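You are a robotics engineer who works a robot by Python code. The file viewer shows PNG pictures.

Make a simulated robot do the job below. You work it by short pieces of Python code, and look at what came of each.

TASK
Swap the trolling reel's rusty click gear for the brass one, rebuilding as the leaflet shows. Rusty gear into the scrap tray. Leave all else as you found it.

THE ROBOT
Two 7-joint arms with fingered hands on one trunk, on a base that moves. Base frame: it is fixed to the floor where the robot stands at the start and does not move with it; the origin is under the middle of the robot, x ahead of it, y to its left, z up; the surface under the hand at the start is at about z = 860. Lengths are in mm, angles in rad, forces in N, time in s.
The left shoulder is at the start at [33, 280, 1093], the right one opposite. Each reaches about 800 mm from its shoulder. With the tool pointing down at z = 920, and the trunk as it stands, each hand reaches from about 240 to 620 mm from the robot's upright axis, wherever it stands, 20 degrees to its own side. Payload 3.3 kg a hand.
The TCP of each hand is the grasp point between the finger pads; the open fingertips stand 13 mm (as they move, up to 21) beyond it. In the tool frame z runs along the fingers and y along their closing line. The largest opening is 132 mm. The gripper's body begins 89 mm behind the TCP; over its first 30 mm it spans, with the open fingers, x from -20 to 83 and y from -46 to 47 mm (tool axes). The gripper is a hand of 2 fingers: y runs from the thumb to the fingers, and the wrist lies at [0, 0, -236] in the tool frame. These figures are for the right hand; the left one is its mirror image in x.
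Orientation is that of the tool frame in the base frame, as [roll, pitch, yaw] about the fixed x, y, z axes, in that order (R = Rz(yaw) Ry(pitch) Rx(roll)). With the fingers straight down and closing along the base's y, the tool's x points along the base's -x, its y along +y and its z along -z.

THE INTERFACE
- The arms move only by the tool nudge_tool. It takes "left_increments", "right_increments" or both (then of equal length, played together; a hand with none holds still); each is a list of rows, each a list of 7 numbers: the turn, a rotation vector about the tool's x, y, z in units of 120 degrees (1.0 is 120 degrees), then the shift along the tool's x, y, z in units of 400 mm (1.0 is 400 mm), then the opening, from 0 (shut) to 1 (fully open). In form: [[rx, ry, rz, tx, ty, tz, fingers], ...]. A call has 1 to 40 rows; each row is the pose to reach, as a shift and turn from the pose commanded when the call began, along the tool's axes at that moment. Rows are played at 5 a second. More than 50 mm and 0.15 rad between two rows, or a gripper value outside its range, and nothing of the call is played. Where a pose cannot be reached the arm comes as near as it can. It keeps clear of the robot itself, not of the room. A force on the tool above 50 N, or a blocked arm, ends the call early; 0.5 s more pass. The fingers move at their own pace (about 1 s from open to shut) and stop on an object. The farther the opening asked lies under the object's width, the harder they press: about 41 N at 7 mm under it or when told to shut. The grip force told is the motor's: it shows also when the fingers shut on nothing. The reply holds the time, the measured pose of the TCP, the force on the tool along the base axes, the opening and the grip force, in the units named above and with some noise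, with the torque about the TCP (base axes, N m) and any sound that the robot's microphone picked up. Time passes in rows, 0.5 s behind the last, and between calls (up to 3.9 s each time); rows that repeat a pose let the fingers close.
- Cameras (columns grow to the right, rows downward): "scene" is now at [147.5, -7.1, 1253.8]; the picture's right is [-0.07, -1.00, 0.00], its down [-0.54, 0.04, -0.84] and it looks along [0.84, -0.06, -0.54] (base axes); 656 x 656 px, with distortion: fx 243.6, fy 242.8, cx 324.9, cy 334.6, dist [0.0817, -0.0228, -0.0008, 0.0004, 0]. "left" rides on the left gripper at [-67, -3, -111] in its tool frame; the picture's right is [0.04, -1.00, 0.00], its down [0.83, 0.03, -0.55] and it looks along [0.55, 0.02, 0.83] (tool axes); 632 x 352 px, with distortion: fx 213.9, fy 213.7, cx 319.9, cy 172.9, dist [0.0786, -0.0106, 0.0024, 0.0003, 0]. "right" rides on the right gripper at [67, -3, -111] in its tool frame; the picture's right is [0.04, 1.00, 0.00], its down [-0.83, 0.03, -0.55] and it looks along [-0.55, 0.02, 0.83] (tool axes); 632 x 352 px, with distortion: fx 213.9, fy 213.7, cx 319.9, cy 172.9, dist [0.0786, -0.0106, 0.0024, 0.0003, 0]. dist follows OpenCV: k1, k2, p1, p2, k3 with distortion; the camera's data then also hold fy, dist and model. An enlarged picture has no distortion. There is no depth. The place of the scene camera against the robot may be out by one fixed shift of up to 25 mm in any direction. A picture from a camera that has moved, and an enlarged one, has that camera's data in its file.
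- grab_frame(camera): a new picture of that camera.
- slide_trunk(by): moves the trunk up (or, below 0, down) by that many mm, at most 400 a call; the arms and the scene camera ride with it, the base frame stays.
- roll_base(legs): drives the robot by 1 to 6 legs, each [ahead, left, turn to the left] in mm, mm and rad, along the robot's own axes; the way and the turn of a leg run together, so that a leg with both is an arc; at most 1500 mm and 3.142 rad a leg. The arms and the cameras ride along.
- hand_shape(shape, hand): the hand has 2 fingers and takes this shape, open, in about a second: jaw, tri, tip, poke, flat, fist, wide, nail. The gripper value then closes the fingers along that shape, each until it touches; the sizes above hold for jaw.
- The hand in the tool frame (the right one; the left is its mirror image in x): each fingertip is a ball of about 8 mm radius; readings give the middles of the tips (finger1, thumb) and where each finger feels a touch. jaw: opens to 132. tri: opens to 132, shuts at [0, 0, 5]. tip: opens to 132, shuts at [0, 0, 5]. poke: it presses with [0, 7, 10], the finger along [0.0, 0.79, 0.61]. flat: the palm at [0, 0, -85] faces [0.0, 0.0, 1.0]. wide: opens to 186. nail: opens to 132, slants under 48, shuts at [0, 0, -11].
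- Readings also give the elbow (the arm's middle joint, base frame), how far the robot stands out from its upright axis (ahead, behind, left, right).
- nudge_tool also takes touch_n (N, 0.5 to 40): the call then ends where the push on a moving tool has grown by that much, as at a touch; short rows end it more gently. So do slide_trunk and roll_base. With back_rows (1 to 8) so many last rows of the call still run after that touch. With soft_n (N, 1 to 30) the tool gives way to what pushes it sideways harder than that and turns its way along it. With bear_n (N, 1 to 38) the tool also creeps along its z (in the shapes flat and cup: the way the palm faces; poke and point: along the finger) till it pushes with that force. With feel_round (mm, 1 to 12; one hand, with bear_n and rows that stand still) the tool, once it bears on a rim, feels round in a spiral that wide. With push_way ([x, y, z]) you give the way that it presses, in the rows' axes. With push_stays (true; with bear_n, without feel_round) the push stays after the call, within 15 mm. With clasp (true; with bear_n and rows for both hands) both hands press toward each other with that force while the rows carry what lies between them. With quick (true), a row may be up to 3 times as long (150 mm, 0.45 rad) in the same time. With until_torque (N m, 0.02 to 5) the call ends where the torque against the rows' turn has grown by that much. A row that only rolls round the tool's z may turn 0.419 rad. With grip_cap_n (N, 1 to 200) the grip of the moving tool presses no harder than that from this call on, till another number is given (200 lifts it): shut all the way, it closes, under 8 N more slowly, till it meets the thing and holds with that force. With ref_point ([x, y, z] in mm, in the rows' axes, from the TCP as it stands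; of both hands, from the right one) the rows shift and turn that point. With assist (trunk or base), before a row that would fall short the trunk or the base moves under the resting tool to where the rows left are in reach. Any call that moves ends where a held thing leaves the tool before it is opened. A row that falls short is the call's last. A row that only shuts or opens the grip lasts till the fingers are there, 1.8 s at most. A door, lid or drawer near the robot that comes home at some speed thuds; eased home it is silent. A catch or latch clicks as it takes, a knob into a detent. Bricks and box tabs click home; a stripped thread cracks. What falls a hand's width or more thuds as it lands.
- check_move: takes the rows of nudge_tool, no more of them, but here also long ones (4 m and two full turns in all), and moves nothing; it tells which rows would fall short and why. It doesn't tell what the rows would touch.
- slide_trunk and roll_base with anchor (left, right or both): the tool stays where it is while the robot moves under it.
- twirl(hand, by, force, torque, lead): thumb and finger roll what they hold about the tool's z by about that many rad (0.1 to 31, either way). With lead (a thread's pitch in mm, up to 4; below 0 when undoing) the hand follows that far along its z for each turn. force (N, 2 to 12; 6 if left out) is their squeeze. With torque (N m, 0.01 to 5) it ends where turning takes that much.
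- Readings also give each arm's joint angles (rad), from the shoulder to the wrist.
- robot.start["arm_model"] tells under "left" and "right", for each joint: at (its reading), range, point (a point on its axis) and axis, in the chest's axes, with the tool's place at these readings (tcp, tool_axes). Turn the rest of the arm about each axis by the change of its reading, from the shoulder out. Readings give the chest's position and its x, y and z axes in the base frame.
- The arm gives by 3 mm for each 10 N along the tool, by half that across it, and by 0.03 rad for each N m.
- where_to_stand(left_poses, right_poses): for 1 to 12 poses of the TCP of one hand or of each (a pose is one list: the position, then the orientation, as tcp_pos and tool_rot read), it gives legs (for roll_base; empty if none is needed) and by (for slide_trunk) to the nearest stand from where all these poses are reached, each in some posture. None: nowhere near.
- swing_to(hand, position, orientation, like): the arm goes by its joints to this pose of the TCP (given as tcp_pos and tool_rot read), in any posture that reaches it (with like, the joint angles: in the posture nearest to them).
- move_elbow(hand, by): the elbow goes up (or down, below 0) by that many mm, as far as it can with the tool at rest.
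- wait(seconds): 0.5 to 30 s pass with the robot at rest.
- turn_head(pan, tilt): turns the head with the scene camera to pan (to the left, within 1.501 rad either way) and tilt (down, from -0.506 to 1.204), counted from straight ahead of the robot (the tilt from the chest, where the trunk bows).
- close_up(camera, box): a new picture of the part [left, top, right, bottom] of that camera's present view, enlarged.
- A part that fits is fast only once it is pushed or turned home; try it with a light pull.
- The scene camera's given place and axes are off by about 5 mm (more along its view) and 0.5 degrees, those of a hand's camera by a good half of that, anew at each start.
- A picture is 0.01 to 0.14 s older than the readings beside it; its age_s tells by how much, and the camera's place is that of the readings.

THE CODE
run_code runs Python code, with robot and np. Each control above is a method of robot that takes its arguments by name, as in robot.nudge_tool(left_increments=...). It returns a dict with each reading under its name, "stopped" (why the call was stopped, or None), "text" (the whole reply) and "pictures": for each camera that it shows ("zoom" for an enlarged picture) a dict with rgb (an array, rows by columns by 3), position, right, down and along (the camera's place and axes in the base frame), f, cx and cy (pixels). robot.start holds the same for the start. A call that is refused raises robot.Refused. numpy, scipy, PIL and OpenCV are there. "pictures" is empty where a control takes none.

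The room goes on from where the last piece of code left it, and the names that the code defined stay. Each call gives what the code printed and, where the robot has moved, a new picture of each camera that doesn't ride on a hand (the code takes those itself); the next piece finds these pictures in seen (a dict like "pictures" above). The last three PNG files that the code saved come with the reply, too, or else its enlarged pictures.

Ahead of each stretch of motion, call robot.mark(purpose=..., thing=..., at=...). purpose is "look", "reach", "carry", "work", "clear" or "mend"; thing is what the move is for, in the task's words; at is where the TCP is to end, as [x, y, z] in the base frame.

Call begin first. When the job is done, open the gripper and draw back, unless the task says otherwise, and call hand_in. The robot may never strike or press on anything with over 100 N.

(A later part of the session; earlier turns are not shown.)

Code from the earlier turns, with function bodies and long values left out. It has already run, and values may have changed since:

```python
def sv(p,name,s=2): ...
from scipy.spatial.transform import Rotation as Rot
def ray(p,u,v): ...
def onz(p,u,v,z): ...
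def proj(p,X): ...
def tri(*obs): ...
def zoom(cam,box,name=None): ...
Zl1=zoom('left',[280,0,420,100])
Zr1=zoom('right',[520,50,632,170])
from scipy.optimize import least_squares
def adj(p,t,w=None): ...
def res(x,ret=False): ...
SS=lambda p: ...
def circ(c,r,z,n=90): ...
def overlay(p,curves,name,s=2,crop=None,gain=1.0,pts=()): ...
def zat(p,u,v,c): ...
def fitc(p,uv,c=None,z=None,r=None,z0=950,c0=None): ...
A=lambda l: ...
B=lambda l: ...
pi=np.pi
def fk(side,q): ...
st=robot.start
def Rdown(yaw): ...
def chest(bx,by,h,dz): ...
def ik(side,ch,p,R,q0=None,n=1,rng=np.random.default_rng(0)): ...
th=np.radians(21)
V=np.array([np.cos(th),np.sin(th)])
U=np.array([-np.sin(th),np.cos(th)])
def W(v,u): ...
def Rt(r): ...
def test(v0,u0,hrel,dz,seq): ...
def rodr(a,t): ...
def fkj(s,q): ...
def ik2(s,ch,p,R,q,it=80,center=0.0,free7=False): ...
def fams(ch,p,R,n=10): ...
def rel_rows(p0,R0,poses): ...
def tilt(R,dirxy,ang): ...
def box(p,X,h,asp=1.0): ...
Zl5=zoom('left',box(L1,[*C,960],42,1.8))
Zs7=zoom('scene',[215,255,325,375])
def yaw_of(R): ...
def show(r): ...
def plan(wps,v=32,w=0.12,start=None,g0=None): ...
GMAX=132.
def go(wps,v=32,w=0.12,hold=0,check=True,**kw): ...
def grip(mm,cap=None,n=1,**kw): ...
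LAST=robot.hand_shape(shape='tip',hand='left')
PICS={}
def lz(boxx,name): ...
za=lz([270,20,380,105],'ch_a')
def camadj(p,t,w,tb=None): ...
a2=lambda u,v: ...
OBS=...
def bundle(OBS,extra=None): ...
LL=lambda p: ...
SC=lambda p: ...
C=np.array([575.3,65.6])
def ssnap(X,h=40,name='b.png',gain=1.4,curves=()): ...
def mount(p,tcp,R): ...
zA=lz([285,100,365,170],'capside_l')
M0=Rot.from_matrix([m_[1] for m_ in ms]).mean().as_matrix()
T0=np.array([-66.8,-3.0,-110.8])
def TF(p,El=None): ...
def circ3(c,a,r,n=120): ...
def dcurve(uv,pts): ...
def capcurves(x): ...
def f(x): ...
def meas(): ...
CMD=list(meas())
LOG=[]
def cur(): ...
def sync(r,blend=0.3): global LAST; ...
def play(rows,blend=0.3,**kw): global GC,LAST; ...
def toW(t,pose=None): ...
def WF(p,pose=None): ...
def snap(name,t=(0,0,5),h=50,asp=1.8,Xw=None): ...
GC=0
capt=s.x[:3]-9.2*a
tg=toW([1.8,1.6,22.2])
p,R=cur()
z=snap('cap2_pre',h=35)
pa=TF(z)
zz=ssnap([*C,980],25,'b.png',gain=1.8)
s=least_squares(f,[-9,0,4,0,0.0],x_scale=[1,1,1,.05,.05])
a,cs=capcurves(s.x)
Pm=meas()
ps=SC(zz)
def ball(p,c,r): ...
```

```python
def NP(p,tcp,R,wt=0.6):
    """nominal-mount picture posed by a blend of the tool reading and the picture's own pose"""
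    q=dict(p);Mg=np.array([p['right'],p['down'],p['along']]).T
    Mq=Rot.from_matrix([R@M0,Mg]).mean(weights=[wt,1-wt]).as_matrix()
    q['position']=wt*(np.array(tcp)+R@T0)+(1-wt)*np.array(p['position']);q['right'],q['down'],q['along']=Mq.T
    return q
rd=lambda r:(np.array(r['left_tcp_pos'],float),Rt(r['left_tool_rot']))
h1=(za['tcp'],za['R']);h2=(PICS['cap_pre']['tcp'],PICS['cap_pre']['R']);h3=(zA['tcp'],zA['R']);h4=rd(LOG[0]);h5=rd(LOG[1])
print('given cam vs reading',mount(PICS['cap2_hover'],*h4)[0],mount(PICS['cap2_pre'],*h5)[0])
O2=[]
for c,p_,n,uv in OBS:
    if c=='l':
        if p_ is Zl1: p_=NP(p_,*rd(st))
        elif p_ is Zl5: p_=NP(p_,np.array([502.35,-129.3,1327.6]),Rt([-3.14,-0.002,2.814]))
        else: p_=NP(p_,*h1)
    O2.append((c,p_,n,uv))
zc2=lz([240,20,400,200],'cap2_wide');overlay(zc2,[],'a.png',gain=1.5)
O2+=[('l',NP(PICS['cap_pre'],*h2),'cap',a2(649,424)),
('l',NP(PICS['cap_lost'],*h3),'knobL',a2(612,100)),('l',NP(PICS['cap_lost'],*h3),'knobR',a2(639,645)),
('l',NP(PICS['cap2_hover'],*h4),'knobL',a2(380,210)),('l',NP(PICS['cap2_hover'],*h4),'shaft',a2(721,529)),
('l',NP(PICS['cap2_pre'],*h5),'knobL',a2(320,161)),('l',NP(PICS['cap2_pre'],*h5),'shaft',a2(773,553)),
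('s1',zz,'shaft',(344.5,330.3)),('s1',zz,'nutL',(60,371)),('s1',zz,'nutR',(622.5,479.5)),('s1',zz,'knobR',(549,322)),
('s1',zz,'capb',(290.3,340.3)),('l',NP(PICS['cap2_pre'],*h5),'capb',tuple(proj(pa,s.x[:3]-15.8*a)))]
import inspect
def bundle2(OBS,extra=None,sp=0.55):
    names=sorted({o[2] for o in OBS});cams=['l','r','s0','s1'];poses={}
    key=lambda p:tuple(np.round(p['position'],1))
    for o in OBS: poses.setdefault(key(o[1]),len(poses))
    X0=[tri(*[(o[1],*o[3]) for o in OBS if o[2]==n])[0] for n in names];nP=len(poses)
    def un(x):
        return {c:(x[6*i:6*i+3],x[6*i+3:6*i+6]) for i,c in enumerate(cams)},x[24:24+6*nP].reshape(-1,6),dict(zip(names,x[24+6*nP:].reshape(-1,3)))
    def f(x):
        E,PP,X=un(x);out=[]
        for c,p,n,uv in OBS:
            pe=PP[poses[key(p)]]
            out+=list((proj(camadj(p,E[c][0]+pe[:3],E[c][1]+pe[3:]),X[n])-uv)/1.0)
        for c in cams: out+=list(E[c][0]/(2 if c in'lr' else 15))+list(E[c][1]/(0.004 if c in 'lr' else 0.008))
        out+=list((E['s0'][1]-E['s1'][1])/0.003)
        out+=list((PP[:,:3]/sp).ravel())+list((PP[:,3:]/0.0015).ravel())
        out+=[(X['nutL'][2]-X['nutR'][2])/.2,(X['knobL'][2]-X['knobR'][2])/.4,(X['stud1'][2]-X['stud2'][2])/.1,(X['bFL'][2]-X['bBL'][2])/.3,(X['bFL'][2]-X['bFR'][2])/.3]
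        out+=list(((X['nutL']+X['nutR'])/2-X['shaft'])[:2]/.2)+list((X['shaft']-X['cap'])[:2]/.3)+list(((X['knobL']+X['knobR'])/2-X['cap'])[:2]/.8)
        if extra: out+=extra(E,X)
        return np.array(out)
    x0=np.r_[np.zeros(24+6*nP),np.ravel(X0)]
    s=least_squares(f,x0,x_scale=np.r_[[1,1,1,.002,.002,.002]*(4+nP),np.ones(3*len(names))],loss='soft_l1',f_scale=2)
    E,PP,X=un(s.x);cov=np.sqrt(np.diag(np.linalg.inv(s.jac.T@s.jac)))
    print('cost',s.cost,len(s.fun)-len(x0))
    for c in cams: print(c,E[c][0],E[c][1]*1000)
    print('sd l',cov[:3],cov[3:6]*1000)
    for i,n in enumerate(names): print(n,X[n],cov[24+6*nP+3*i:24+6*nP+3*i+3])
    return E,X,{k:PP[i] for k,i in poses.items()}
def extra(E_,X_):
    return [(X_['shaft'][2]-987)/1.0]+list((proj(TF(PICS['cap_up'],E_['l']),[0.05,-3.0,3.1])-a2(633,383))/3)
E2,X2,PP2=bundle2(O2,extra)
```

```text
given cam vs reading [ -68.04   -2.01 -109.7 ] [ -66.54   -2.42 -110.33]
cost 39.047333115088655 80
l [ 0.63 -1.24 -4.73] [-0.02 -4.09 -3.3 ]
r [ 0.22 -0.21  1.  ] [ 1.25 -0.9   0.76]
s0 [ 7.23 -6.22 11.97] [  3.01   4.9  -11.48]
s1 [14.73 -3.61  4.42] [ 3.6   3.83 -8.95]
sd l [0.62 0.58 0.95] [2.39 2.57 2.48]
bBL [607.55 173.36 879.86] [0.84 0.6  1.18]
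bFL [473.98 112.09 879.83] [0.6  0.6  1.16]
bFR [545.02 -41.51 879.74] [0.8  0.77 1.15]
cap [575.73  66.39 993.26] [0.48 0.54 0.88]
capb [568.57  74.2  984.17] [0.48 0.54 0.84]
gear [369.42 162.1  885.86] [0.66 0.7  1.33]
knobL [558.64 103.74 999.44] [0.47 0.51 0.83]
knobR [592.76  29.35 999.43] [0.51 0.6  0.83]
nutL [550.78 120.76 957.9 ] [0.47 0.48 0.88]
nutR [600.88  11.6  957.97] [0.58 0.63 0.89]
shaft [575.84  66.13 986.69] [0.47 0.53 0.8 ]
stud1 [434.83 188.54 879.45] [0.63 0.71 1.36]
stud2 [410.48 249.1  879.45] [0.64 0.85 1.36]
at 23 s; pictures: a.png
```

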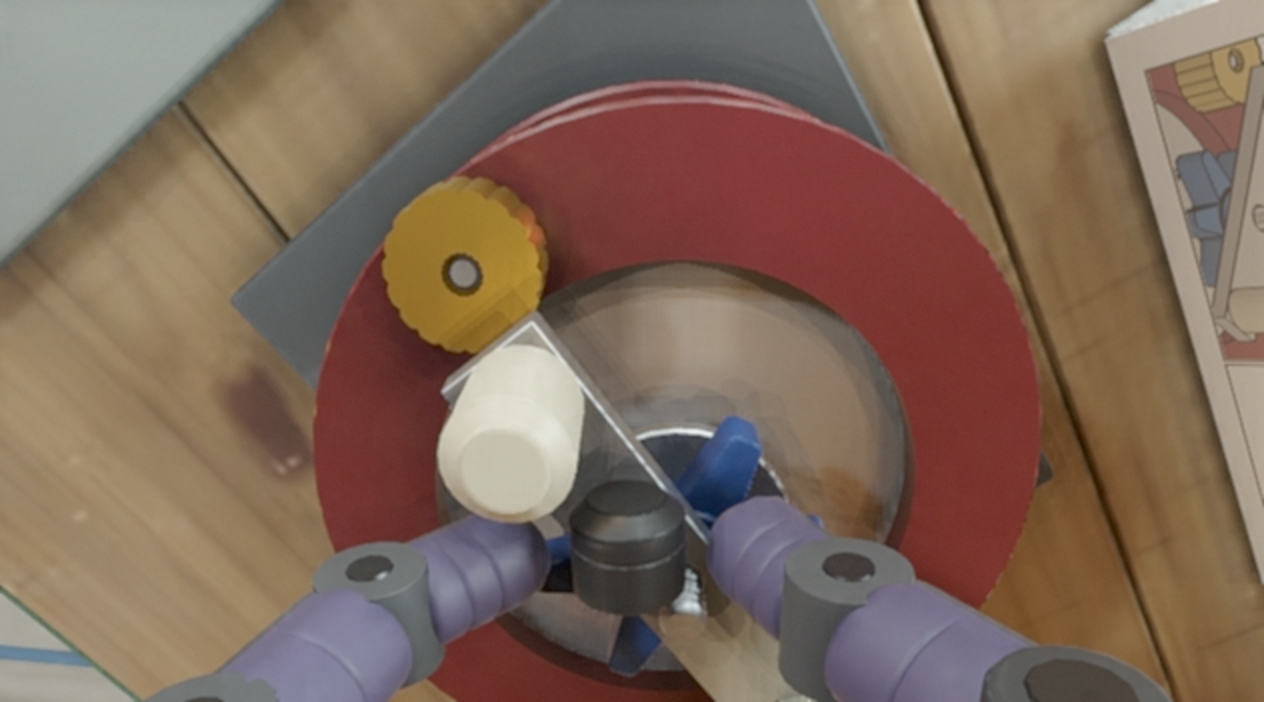

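```python
uvg=proj(pa,s.x[:3]-9.2*a)
E=E2;X=X2;C=X['shaft'][:2].copy()
gp=onz(TF(PICS['cap2_pre']),*uvg,0.4);print(gp)
print('first grip',onz(TF(PICS['cap_grip']),*a2(630,426),986.5-993.3))
CMD[0]=(CMD[0]+meas()[0])/2
d=np.array([gp[0]+0.2,gp[1]+0.4,gp[2]-4.7]);print(d)
play([[0,0,0,*(d*k/400),25/132] for k in (0.6,1)])
grip(0,cap=5,n=1)
z=snap('cap2_grip',h=35);overlay(TF(z),[],'a.png',gain=1.8,pts=LAST['left_fingertips'])
zz=ssnap([*C,980],25,'b.png',gain=1.8)
```

```text
[-2.9   0.08  0.4 ]
first grip [-1.71 -0.3  -6.8 ]
[-2.7   0.48 -4.3 ]
  clock 23.2 | tcp_pos [568.7, 79.8, 989.2] | tool_rot [-3.137, 0.001, -1.734] | wrist_force [-0.1, 0.1, 0.0] | moment [-0.01, 0.02, -0.01] | gripper_width 25.4 | finger_force 0.1 | fingertips [[0.1, 19.8, 4.6], [-0.1, -20.6, 4.6]] | joint angles [1.904, 1.084, -2.241, 1.824, -1.166, 0.051, -0.705] | STOP None
   >> left joints allow a turn about the tool's z of: [2.269, -3.665]
   meas-cmd [-0.6  -0.82  0.11] [ 0.05 -4.    1.5 ]
  clock 24.3 | tcp_pos [568.7, 79.9, 989.2] | tool_rot [-3.139, 0.001, -1.734] | wrist_force [-1.0, -0.8, -0.2] | moment [0.0, 0.0, 0.02] | gripper_width 13.9 | finger_force 4.6 | fingertips [[0.1, 14.0, 5.1], [-0.2, -15.4, 5.0]] | joint angles [1.904, 1.082, -2.241, 1.824, -1.166, 0.051, -0.705] | STOP None
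   >> left_mean force: [0.09, 0.29, 0.39] / left_touch: [[-0.1, 8.3, 3.8], [-0.5, -8.2, 5.0]] / left joints allow a turn about the tool's z of: [2.269, -3.665]
   meas-cmd [-0.42 -0.47  0.07] [ 0.36 -0.83  1.05]
at 24 s; pictures: scene, a.png, b.png
```

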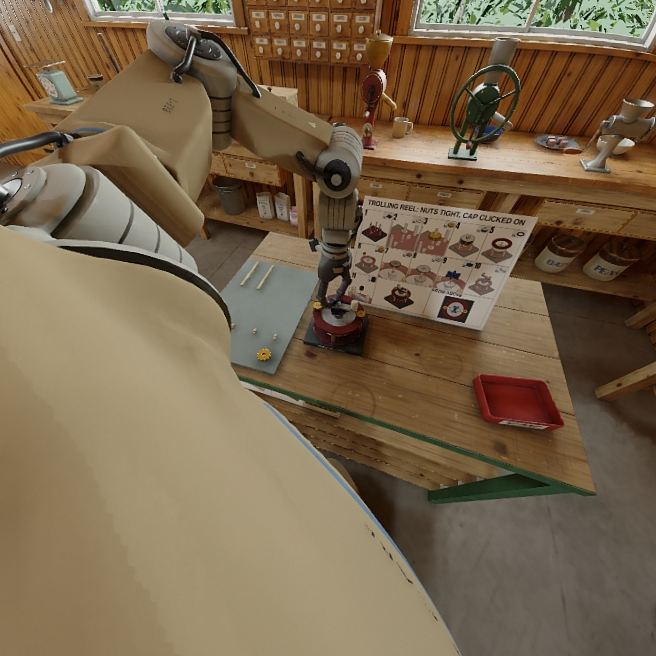

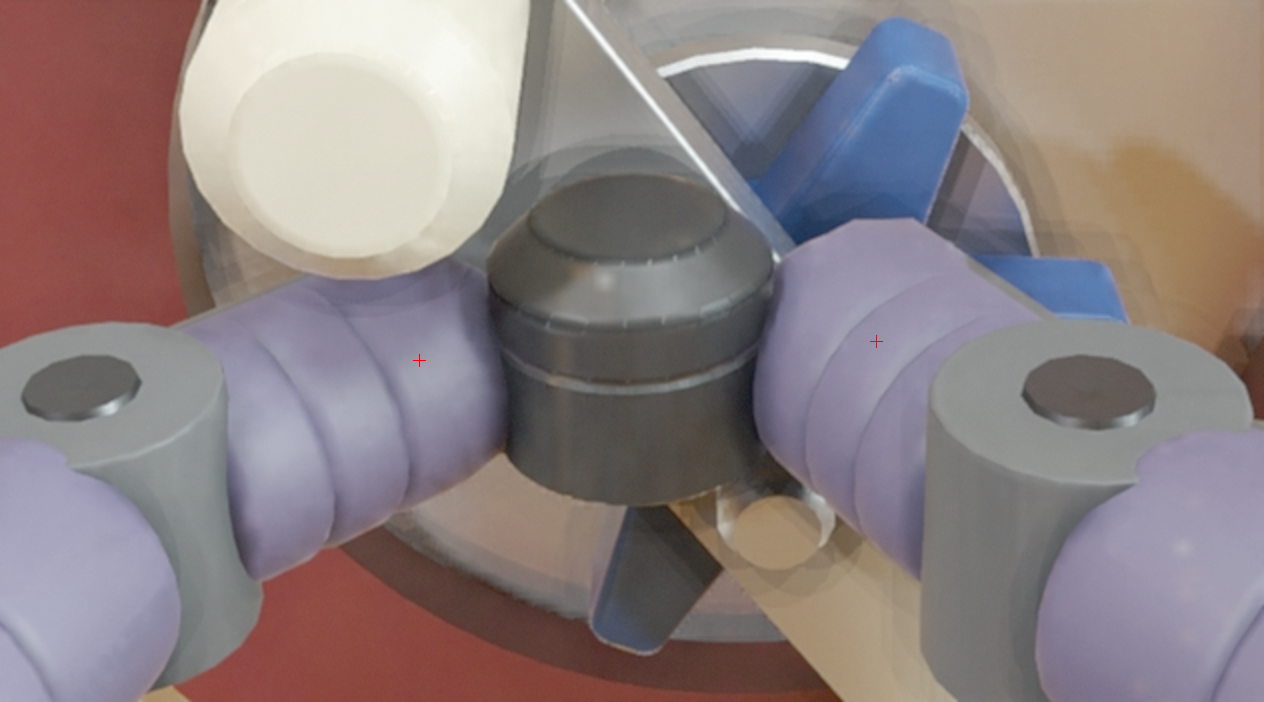

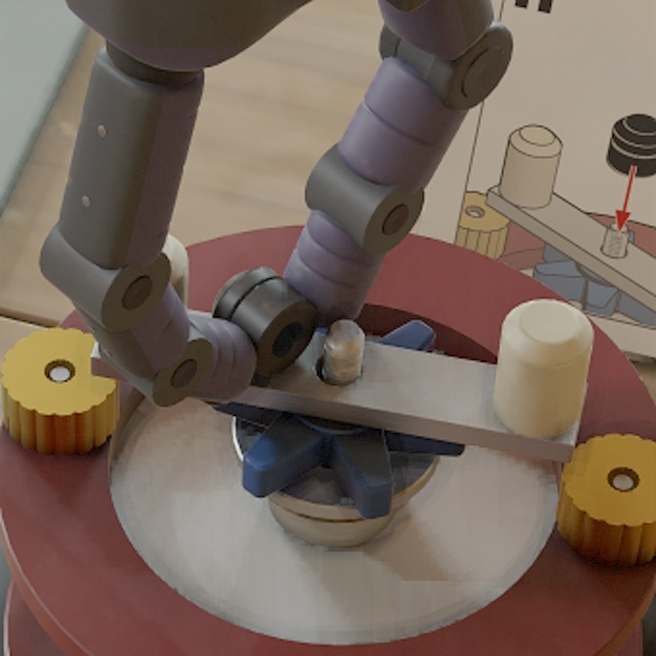

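```python
def chk(wps,v=32,w=0.12):
    p0,R0,poses=plan(wps,v,w);t=robot.check_move(left_increments=rel_rows(p0,R0,poses))['text'].split('\n')[0];print(len(poses),t[:400]);return 'every row' in t
p,R=cur()
Rp=tilt(Rdown(th+pi),V,np.radians(68))
capP=np.r_[W(580,120),0]
wps=[(p+[0,0,45],R,0,20),([*W(575,20),1010],tilt(Rdown(np.radians(-130)),V,np.radians(25)),0,50),([*W(576,120),935],Rp,0,25),([*W(576,120),895],Rp,0)]
chk(wps,v=[12,30,30,15])
chk(wps+[([*W(576,120),877],Rp,0)])
# mat height from its corner
print(tri((SC(Zs7),346,644),(camadj(NP(Zl1,*rd(st)),*E['l']),498,284),(camadj(Zr1,*E['r']),334,57)))
```

```text
21 left hand would fall short: row 14, 15, 16, 17, 18, 19, 20, 21 (row 14: joint 3, 7 at its end (1 is at the shoulder); short by 9.0 mm and 0.07 rad; another posture of the arm reaches the last pose; with assist the robot looks for a place from which the rows are in reach)
18 left hand would fall short: row 12, 13, 14, 15, 16, 17, 18 (row 12: joint 3, 7 at its end (1 is at the shoulder); short by 12.0 mm and 0.087 rad; another posture of the arm reaches the last pose; with assist the robot looks for a place from which the rows are in reach)
(array([350.21, 106.29, 866.67]), [1.2, 1.2, 1.1])
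at 24 s; pictures: scene
```

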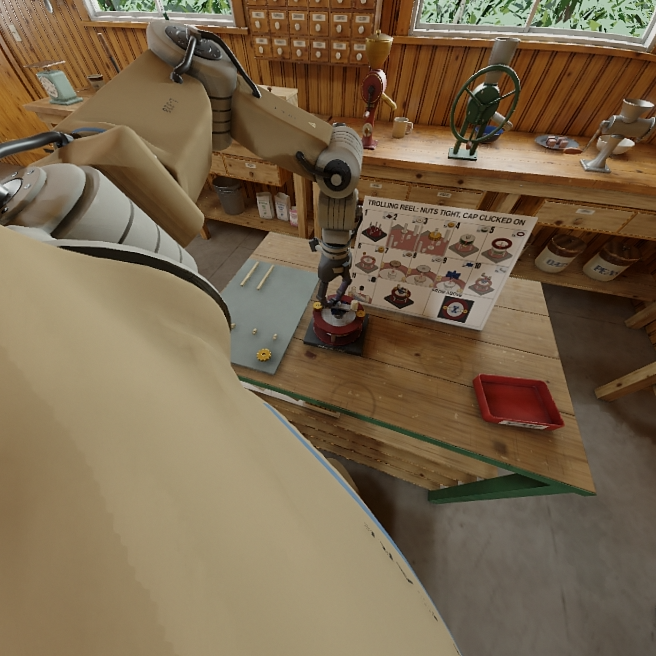

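```python
def lean(az,ang):
    d=np.cos(np.radians(az))*V+np.sin(np.radians(az))*U
    return tilt(Rdown(th+np.radians(az)+pi),d,np.radians(ang))
for az,(v_,u_) in [(25,(590,170)),(45,(580,200)),(65,(570,210)),(85,(560,220))]:
    Rp=lean(az,68)
    wps=[(p+[0,0,45],R,0,20),([*W(v_,u_-120),1010],lean((az+60)/2,20),0,50),([*W(v_,u_),935],Rp,0,25),([*W(v_,u_),877],Rp,0)]
    print(az,end=' ');chk(wps,v=[12,30,30,15])
```

```text
25 22 left hand would fall short: row 15, 17, 18, 19 (row 15: the arm can't take that pose from this posture; short by 6.0 mm and 0.035 rad; another posture of the arm reaches the last pose; with assist the robot looks for a place from which the rows are in reach)
45 23 left hand would fall short: row 10, 11, 12, 13, 14, 18, 19 (row 10: joint 3, 5 at its end (1 is at the shoulder); short by 18.0 mm and 0.035 rad; another posture of the arm reaches the last pose; with assist the robot looks for a place from which the rows are in reach)
65 23 left hand would fall short: row 10, 11, 12, 13, 14, 15, 16, 17, 18 (row 10: joint 3, 5 at its end (1 is at the shoulder); short by 28.0 mm and 0.052 rad; another posture of the arm reaches the last pose; with assist the robot looks for a place from which the rows are in reach)
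85 24 left hand would fall short: row 10, 11, 12, 13, 14, 15, 16, 17 (row 10: joint 3, 5 at its end (1 is at the shoulder); short by 26.0 mm and 0.052 rad; another posture of the arm reaches the last pose; with assist the robot looks for a place from which the rows are in reach)
at 24 s; pictures: scene
```

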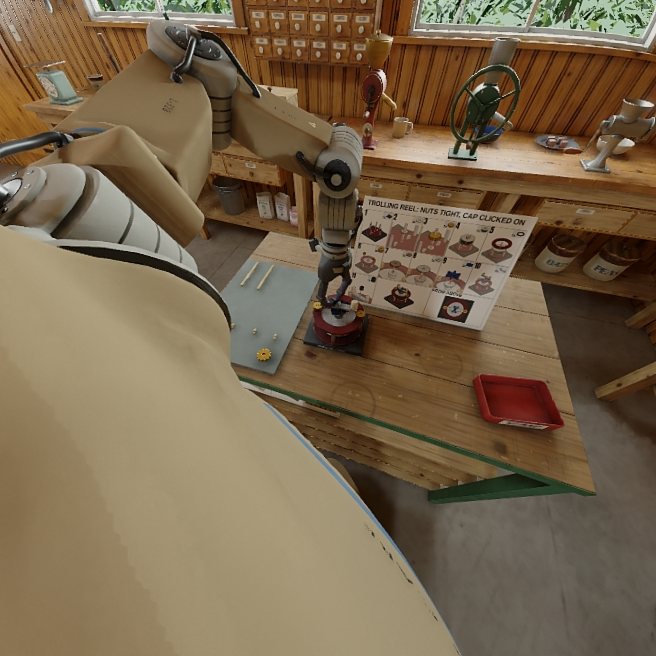

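```python
for az,(v_,u_),ang in [(20,(600,140),66),(35,(600,160),66),(50,(600,160),66),(65,(590,200),66),(85,(580,220),66)]:
    Rp=lean(az,ang)
    wps=[(p+[0,0,40],R,0,20),([*W(v_,-20),1010],lean(58,3),0,40),([*W(v_+10,u_-60),930],lean((az+58)/2,20),0,40),([*W(v_,u_),905],Rp,0,15),([*W(v_,u_),877],Rp,0)]
    print(az,end=' ');chk(wps,v=[12,30,30,30,15])
```

```text
20 22 every row is in reach
35 22 every row is in reach
50 22 every row is in reach
65 23 every row is in reach
85 24 every row is in reach
at 24 s; pictures: scene
```

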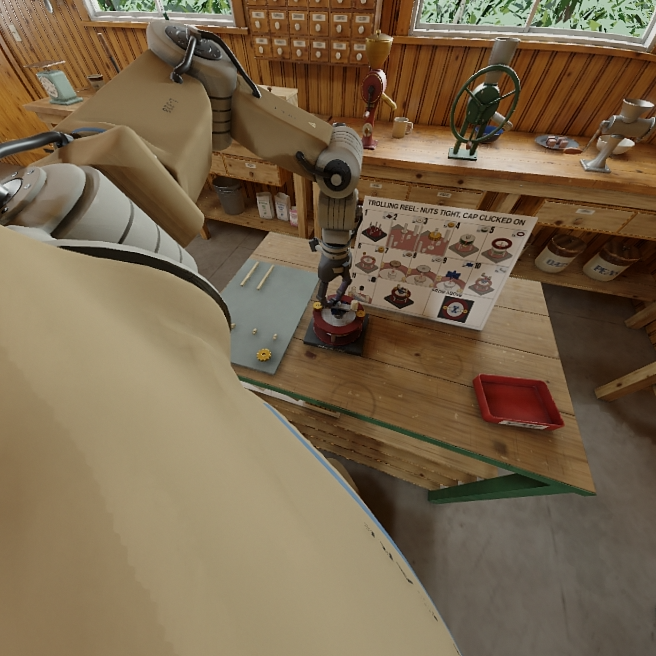

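```python
az,v_,u_,ang=50,580,150,68
Rp=lean(az,ang)
robot.mark(purpose='carry',thing="reel's cap",at=[*map(float,W(v_,u_)),879])
wps=[(p+[0,0,40],R,0,20),([*W(590,-20),1012],lean(58,3),0,40),([*W(v_+15,u_-60),932],lean(54,20),0,40),([*W(v_,u_),905],Rp,0,10),([*W(v_,u_),888],Rp,0)]
go(wps,v=[10,28,28,28,12])
z=snap('cap2_mat',h=60);overlay(TF(z),[],'a.png',gain=1.5)
zz=ssnap([*W(v_-30,u_-40),890],45,'b.png',gain=1.5)
```

```text
Traceback (most recent call last):
  File "code40", line 6, in <module>
    go(wps,v=[10,28,28,28,12])
    ~~^^^^^^^^^^^^^^^^^^^^^^^^
  File "code21", line 49, in go
    if 'every row' not in t: raise RuntimeError(t)
                             ^^^^^^^^^^^^^^^^^^^^^
RuntimeError: left hand would fall short: row 20, 21, 22, 23 (row 20: joint 3, 5 at its end (1 is at the shoulder); short by 3.0 mm and 0.052 rad; another posture of the arm reaches the last pose; with assist the robot looks for a place from which the rows are in reach)
at 24 s; pictures: scene
```

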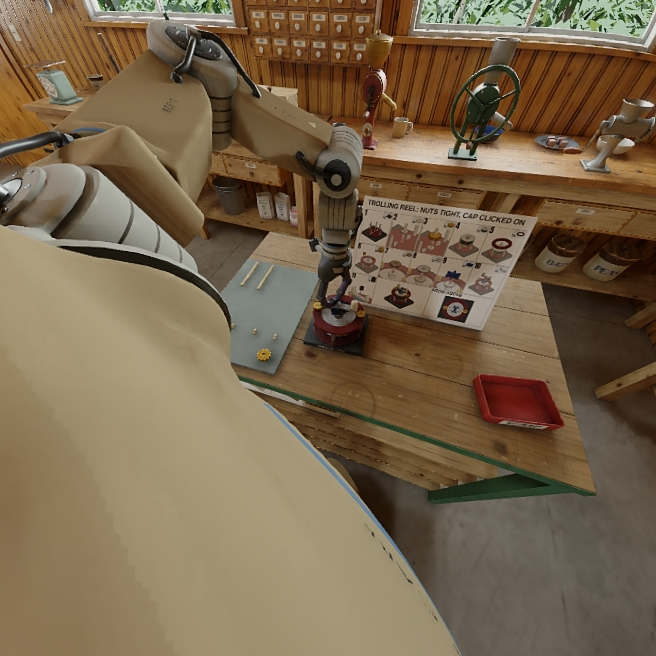

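```python
def capwps(az,v_,u_,ang,zend):
    Rp=lean(az,ang)
    return [(p+[0,0,40],R,0,20),([*W(600,-20),1012],lean(58,3),0,40),([*W(v_+15,u_-60),932],lean((az+58)/2,20),0,40),([*W(v_,u_),903],Rp,0,10),([*W(v_,u_),zend],Rp,0)]
for az,v_,u_ in [(35,600,120),(50,605,125),(50,600,160),(65,600,140),(65,585,200),(80,590,200),(80,570,235)]:
    for ang in (68,74):
        print(az,v_,u_,ang,end=' ');chk(capwps(az,v_,u_,ang,876),v=[10,28,28,28,12])
```

```text
35 600 120 68 23 left hand would fall short: row 20, 21 (row 20: joint 3, 5 at its end (1 is at the shoulder); short by 8.0 mm and 0.105 rad; another posture of the arm reaches the last pose; with assist the robot looks for a place from which the rows are in reach)
35 600 120 74 24 left hand would fall short: row 20, 21, 22, 23, 24 (row 20: joint 3, 5 at its end (1 is at the shoulder); short by 9.0 mm and 0.14 rad; another posture of the arm reaches the last pose; with assist the robot looks for a place from which the rows are in reach)
50 605 125 68 23 every row is in reach
50 605 125 74 24 left hand would fall short: row 20, 21, 22 (row 20: joint 3, 5 at its end (1 is at the shoulder); short by 5.0 mm and 0.07 rad; another posture of the arm reaches the last pose; with assist the robot looks for a place from which the rows are in reach)
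50 600 160 68 24 every row is in reach
50 600 160 74 25 left hand would fall short: row 22 (row 22: joint 3, 5 at its end (1 is at the shoulder); short by 7.0 mm and 0.07 rad; another posture of the arm reaches the last pose; with assist the robot looks for a place from which the rows are in reach)
65 600 140 68 23 every row is in reach
65 600 140 74 24 every row is in reach
65 585 200 68 25 every row is in reach
65 585 200 74 26 every row is in reach
80 590 200 68 25 every row is in reach
80 590 200 74 26 every row is in reach
80 570 235 68 26 every row is in reach
80 570 235 74 27 every row is in reach
at 24 s; pictures: scene
```

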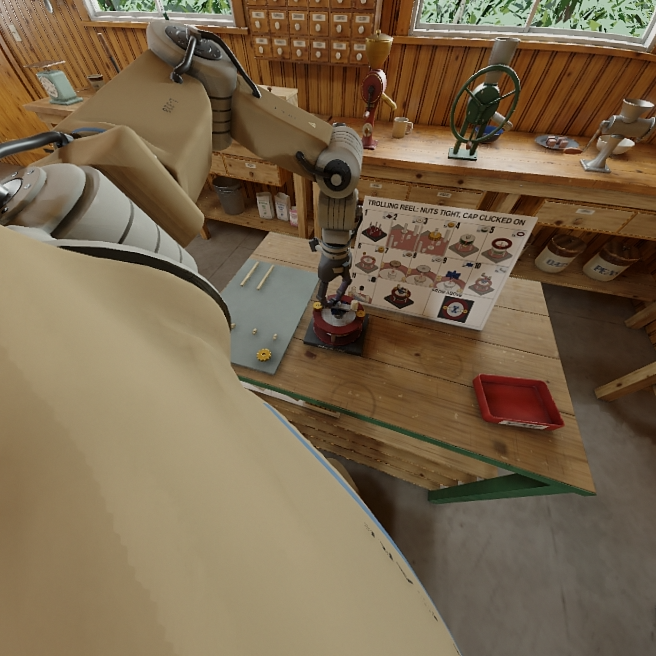

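```python
az,v_,u_,ang=68,572,222,70
robot.mark(purpose='carry',thing="reel's cap",at=[*map(float,W(v_,u_)),879])
go(capwps(az,v_,u_,ang,889),v=[10,28,28,28,12])
z=snap('cap2_mat',h=60);overlay(TF(z),[],'a.png',gain=1.5)
zz=ssnap([*W(v_-30,u_-60),890],45,'b.png',gain=1.5)
```

```text
clock 29.8 | tcp_pos [453.9, 414.1, 887.7] | tool_rot [3.139, 1.22, -1.594] | wrist_force [-0.4, 0.1, 0.1] | moment [-0.01, 0.03, 0.0] | gripper_width 11.7 | finger_force 5.1 | fingertips [[0.1, 14.0, 5.1], [-0.5, -13.7, 4.7]] | joint angles [0.918, 0.824, -2.285, 1.126, -1.414, -0.721, -0.314] | STOP None
   >> left_touch: [[0.4, 9.4, 5.2], [0.2, -8.0, 5.4]] / left joints allow a turn about the tool's z of: [2.793, -3.491]
   meas-cmd [-0.55  1.86 -1.3 ] [-1.71  0.92 -3.31]
at 30 s; pictures: scene, a.png, b.png
```

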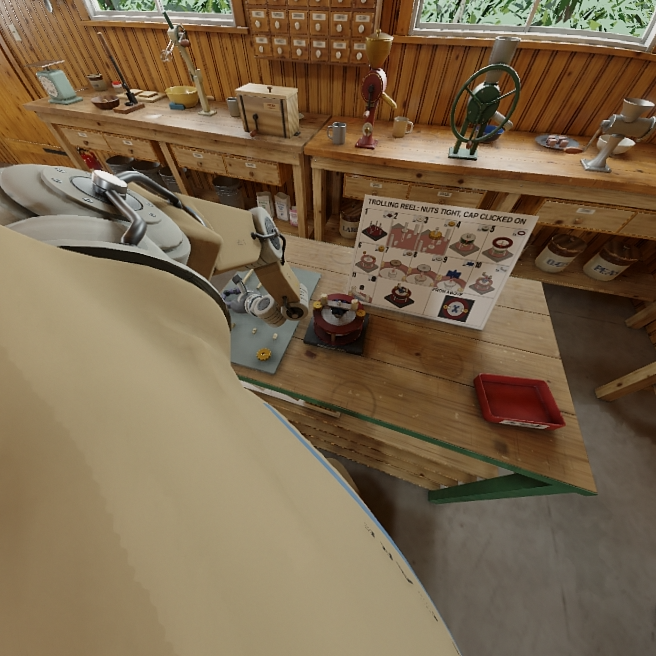

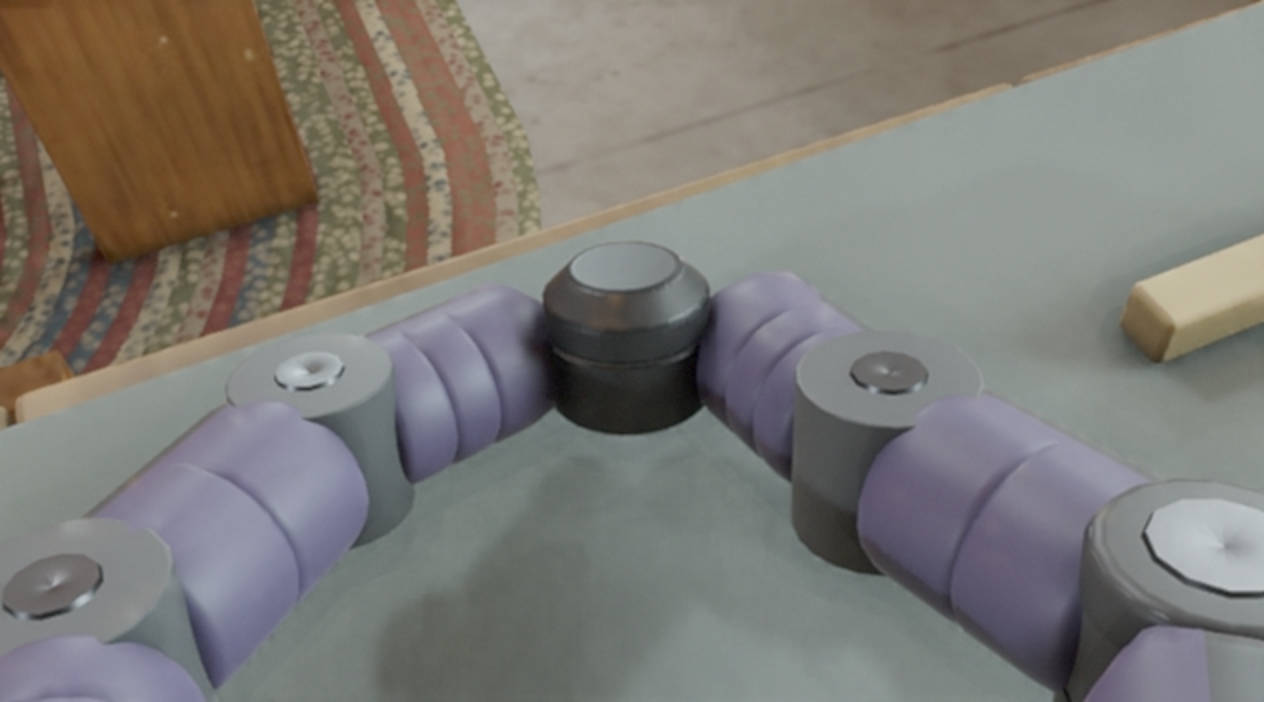

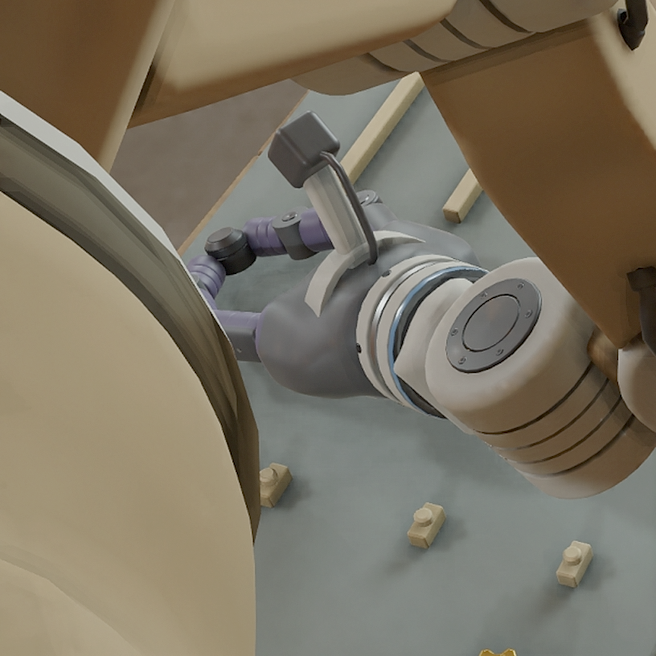

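```python
def down(dz,step=2.0,touch=2.5,g=None,**kw):
    p,R=cur();n=int(np.ceil(abs(dz)/step));gg=GC if g is None else g/GMAX
    rows=[[0,0,0,*map(float,R.T@np.array([0,0,-dz*(i+1)/n])/400),gg] for i in range(n)]
    if touch: kw['touch_n']=touch
    return play(rows,**kw)
r=down(15,step=1.5,touch=2)
z=snap('cap2_down',h=45);overlay(TF(z),[],'a.png',gain=1.5)
```

```text
clock 32.0 | tcp_pos [454.9, 414.6, 878.4] | tool_rot [-3.14, 1.222, -1.591] | wrist_force [0.1, 0.8, 2.9] | moment [0.06, -0.03, 0.01] | gripper_width 11.6 | finger_force 4.4 | fingertips [[0.4, 15.2, 5.0], [-0.5, -13.7, 4.7]] | joint angles [0.888, 0.792, -2.285, 1.058, -1.374, -0.702, -0.351] | STOP stopped in row 9 (left hand): the force on the tool changed by as much as was asked; the commanded pose now lies on the row's line, as far along as the tool got
   >> left_touch: [[0.2, 8.7, 5.4], [2.1, -10.9, 8.4]] / left joints allow a turn about the tool's z of: [2.618, -6.283] / stopped in row 9 (left hand): the force on the tool changed by as much as was asked; the commanded pose now lies on the row's line, as far along as the tool got
   meas-cmd [0.61 1.8  4.79] [ 0.77 -0.83 -3.25]
at 32 s; pictures: scene, a.png
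```

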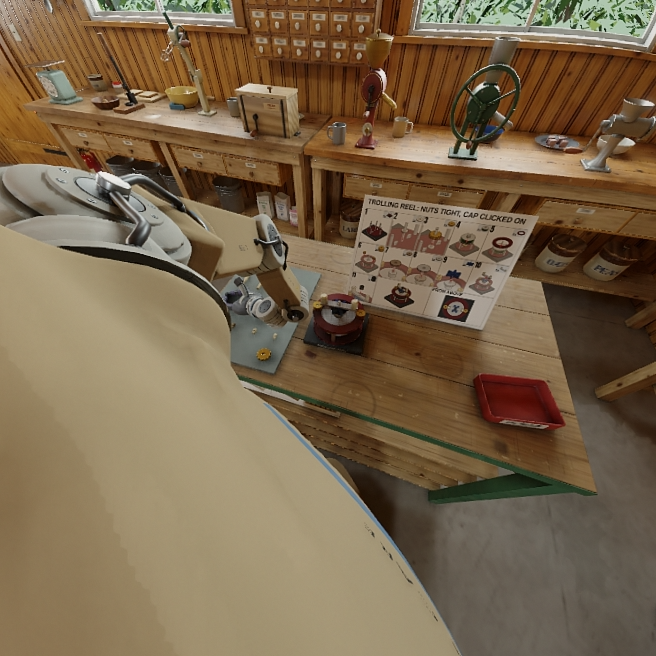

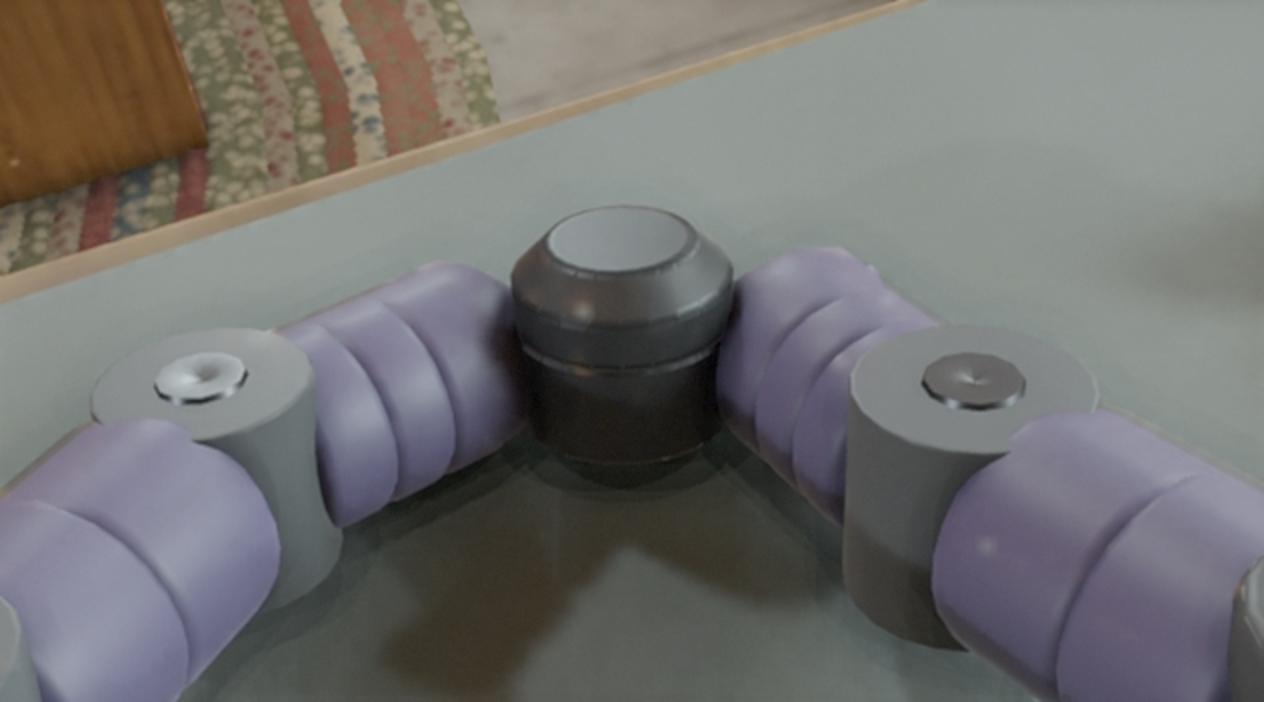

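```python
robot.mark(purpose='clear',thing="reel's cap",at=[455,414,879])
p,R=cur();up=R.T@np.array([0,0,0.6])/400
play([[0,0,0,*map(float,up),g/132] for g in (16,20,25,30)])
z=snap('cap2_rel',h=45);overlay(TF(z),[],'a.png',gain=1.5)
```

```text
clock 34.0 | tcp_pos [454.6, 413.8, 879.2] | tool_rot [3.139, 1.22, -1.594] | wrist_force [0.0, -0.5, -0.9] | moment [-0.01, 0.01, 0.03] | gripper_width 28.1 | finger_force 0.0 | fingertips [[0.6, 23.0, 5.9], [0.1, -23.7, 4.9]] | joint angles [0.89, 0.794, -2.283, 1.066, -1.379, -0.703, -0.346] | STOP None
   >> left_mean force: [-0.09, -0.37, 0.31] / left joints allow a turn about the tool's z of: [2.618, -3.665]
   meas-cmd [-0.3 -0.8  0.2] [-1.97  1.48  0.93]
at 34 s; pictures: scene, a.png
```

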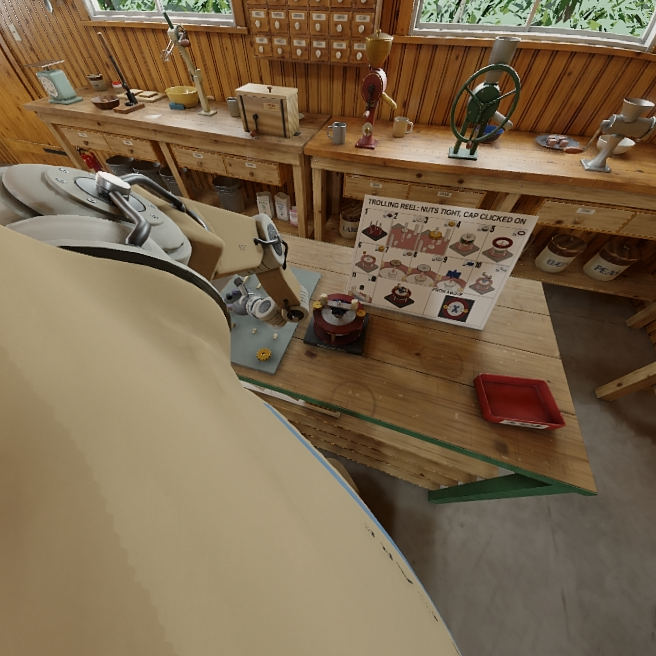

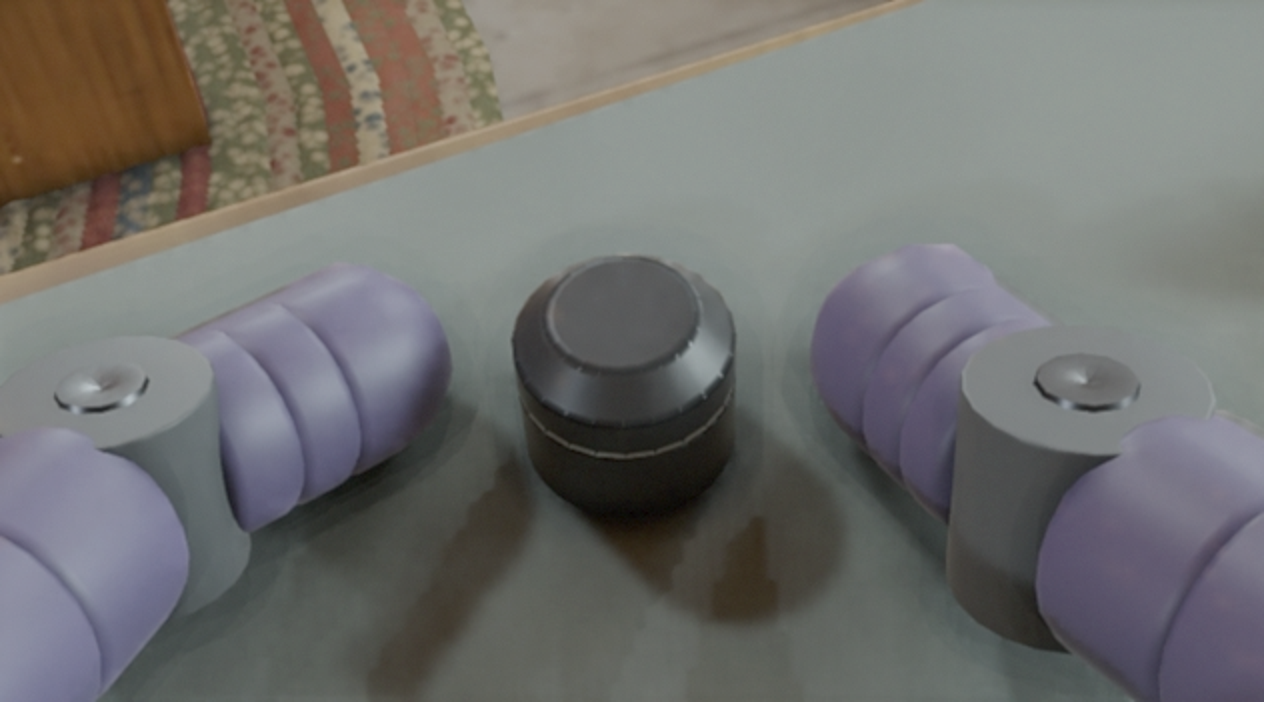

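```python
POS={}
POS['cap']=onz(WF(z),*a2(625,312),882.5);print(POS['cap'])
yH=np.radians(-155.4);RH=Rdown(yH)
p,R=cur()
robot.mark(purpose='reach',thing="reel's handle",at=[*map(float,C),989])
go([(p+[0,0,26],R,34,10),([*W(600,150),940],lean(50,20),60,40),([*W(585,10),1030],Rdown(np.radians(-140)),100,50),([*C,1032],RH,112,12),([*C,1018],RH,112)],v=[12,30,32,30,10],grip_cap_n=8)
z=snap('h_hover',Xw=[*C,985],h=62)
overlay(WF(z),[circ(X['knobL'],5.6,999.4),circ(X['knobR'],5.6,999.4),circ(C,3.2,986.7)],'a.png',gain=1.4)
zz=ssnap([*C,980],25,'b.png',gain=1.6)
```

```text
[454.31 419.01 882.5 ]
  clock 41.4 | tcp_pos [577.7, 62.4, 1014.9] | tool_rot [3.142, -0.002, -2.712] | wrist_force [0.1, -0.6, 0.1] | moment [-0.01, -0.01, 0.01] | gripper_width 111.5 | finger_force 0.0 | fingertips [[0.5, 64.4, 4.6], [-0.7, -64.9, 5.6]] | joint angles [-0.897, 2.307, 0.394, 1.864, -0.843, 0.244, -1.525] | STOP None
   >> left joints allow a turn about the tool's z of: [1.571, -4.538]
   meas-cmd [ 1.86 -3.73 -3.1 ] [-1.2   1.65  0.24]
at 41 s; pictures: scene, a.png, b.png
```

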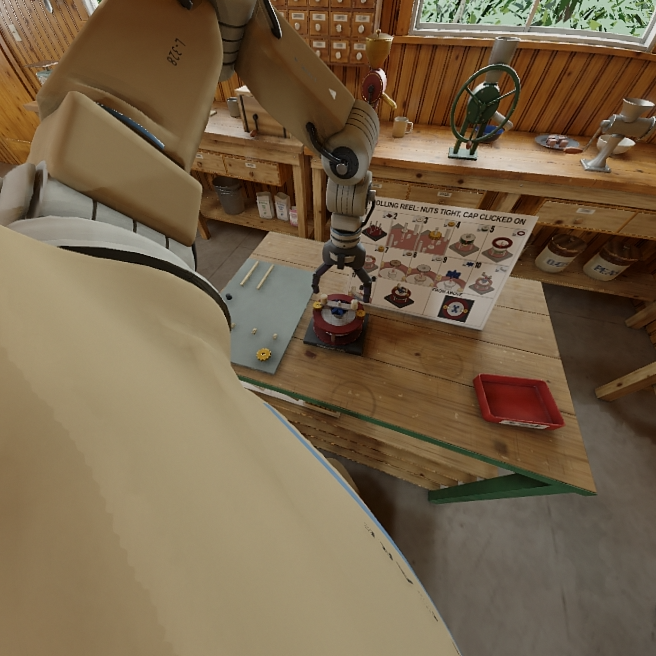

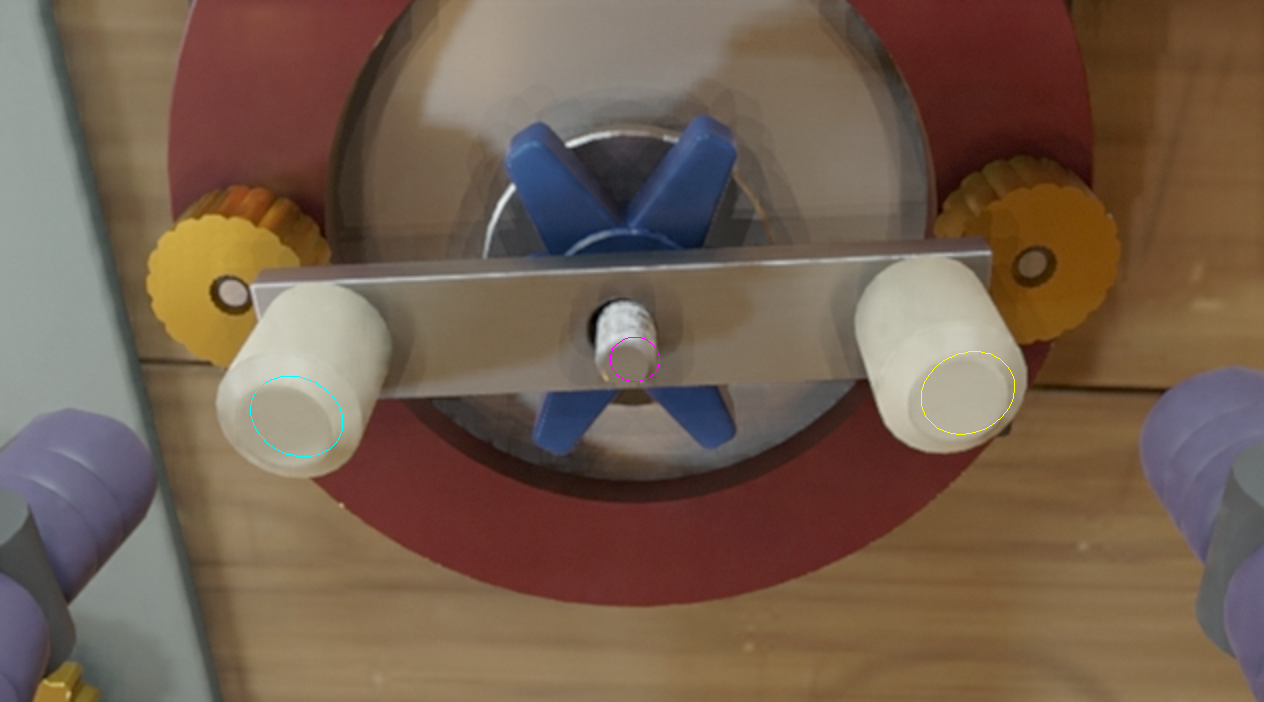

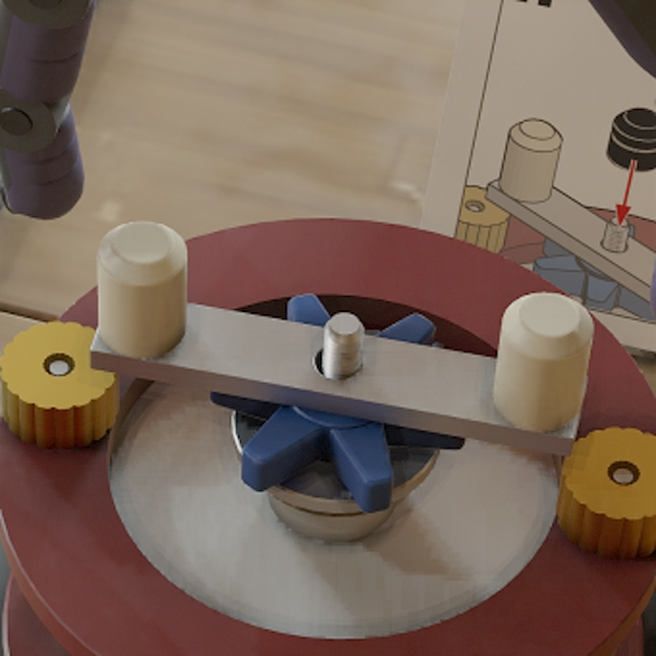

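```python
def camtcp(p):
    R=np.array([p['right'],p['down'],p['along']]).T@M0.T
    return np.array(p['position'])-R@T0,R
print('cam-derived',camtcp(z)[0],'reading',meas()[0],'tracked',cur()[0])
pt=TF(z)
def pnp(p,obs,pose):
    """solve tool translation (and yaw) from known world points"""
    pt=TF(p)
    def f(x):
        R=Rot.from_euler('z',x[3]).as_matrix()@pose[1]
        return np.concatenate([proj(pt,R.T@(np.array(Xw)-x[:3]))-uv for Xw,uv in obs]+[[x[3]*100]])
    s=least_squares(f,[*pose[0],0]);return s.x,np.sqrt(np.mean(s.fun**2))
print(pnp(z,[(X['shaft'],a2(630,361)),(X['nutR'],a2(1033,265))],cur()))
print(pnp(z,[(X['shaft'],a2(630,361)),(X['nutR'],a2(1033,265)),(X['nutL'],a2(231,293))],cur()))
for h in (15.5,18):
    kl,kr=onz(pt,*a2(291,420),h),onz(pt,*a2(964,396),h);print(kl,kr,np.linalg.norm(kl-kr))
print(robot.check_move(left_increments=[[0,0,0,0,0,0,GC]])['text'])
```

```text
cam-derived [ 577.11   64.02 1016.28] reading [ 577.7   62.4 1014.9] tracked [ 576.39   65.01 1017.07]
(array([ 577.36,   64.82, 1017.96,    0.01]), np.float64(0.36265064181987794))
(array([ 576.98,   64.28, 1016.31,    0.  ]), np.float64(0.90931231572691))
[-0.72 42.59 15.5 ] [ -0.86 -38.29  15.5 ] 80.88204766730321
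[ 0.63 43.48 18.  ] [  0.48 -38.96  18.  ] 82.44277035660954
every row is in reach
left fingertips at the last pose, as now bent (base frame): [[550.0, 123.0, 1012.0], [604.0, 6.0, 1012.0]]
at 41 s; pictures: scene
```

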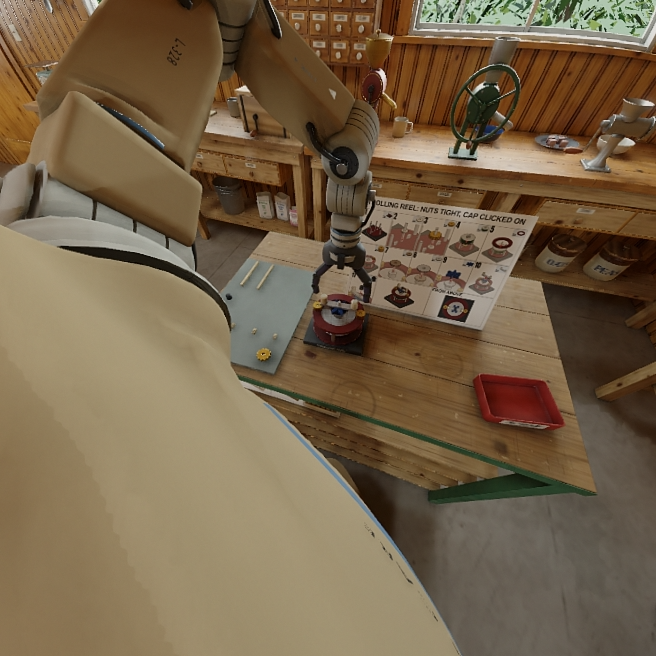

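```python
CMD[0]=np.array([577.0,64.4,1016.6])
go([(toW([0,2.4,10]),None,112,4),(toW([0,2.4,27.4]),None,108)],v=9,blend=0)
z=snap('h_pre',t=(0,0,5),h=70)
print('cam-derived',camtcp(z)[0],'tracked',cur()[0])
overlay(TF(z),[],'a.png',gain=1.4,pts=LAST['left_fingertips'])
```

```text
clock 42.9 | tcp_pos [576.7, 68.1, 990.2] | tool_rot [3.142, -0.004, -2.712] | wrist_force [0.9, 0.9, 0.2] | moment [-0.03, 0.02, 0.02] | gripper_width 109.1 | finger_force 0.0 | fingertips [[-0.3, 62.1, 5.6], [-0.5, -62.9, 5.0]] | joint angles [-0.976, 2.306, 0.389, 1.843, -0.791, 0.197, -1.532] | STOP None
   >> left joints allow a turn about the tool's z of: [1.571, -4.538]
   meas-cmd [0.71 1.53 1.  ] [-1.68  2.97  0.17]
cam-derived [575.16  67.32 990.3 ] tracked [575.99  66.57 989.2 ]
at 43 s; pictures: scene, a.png
```

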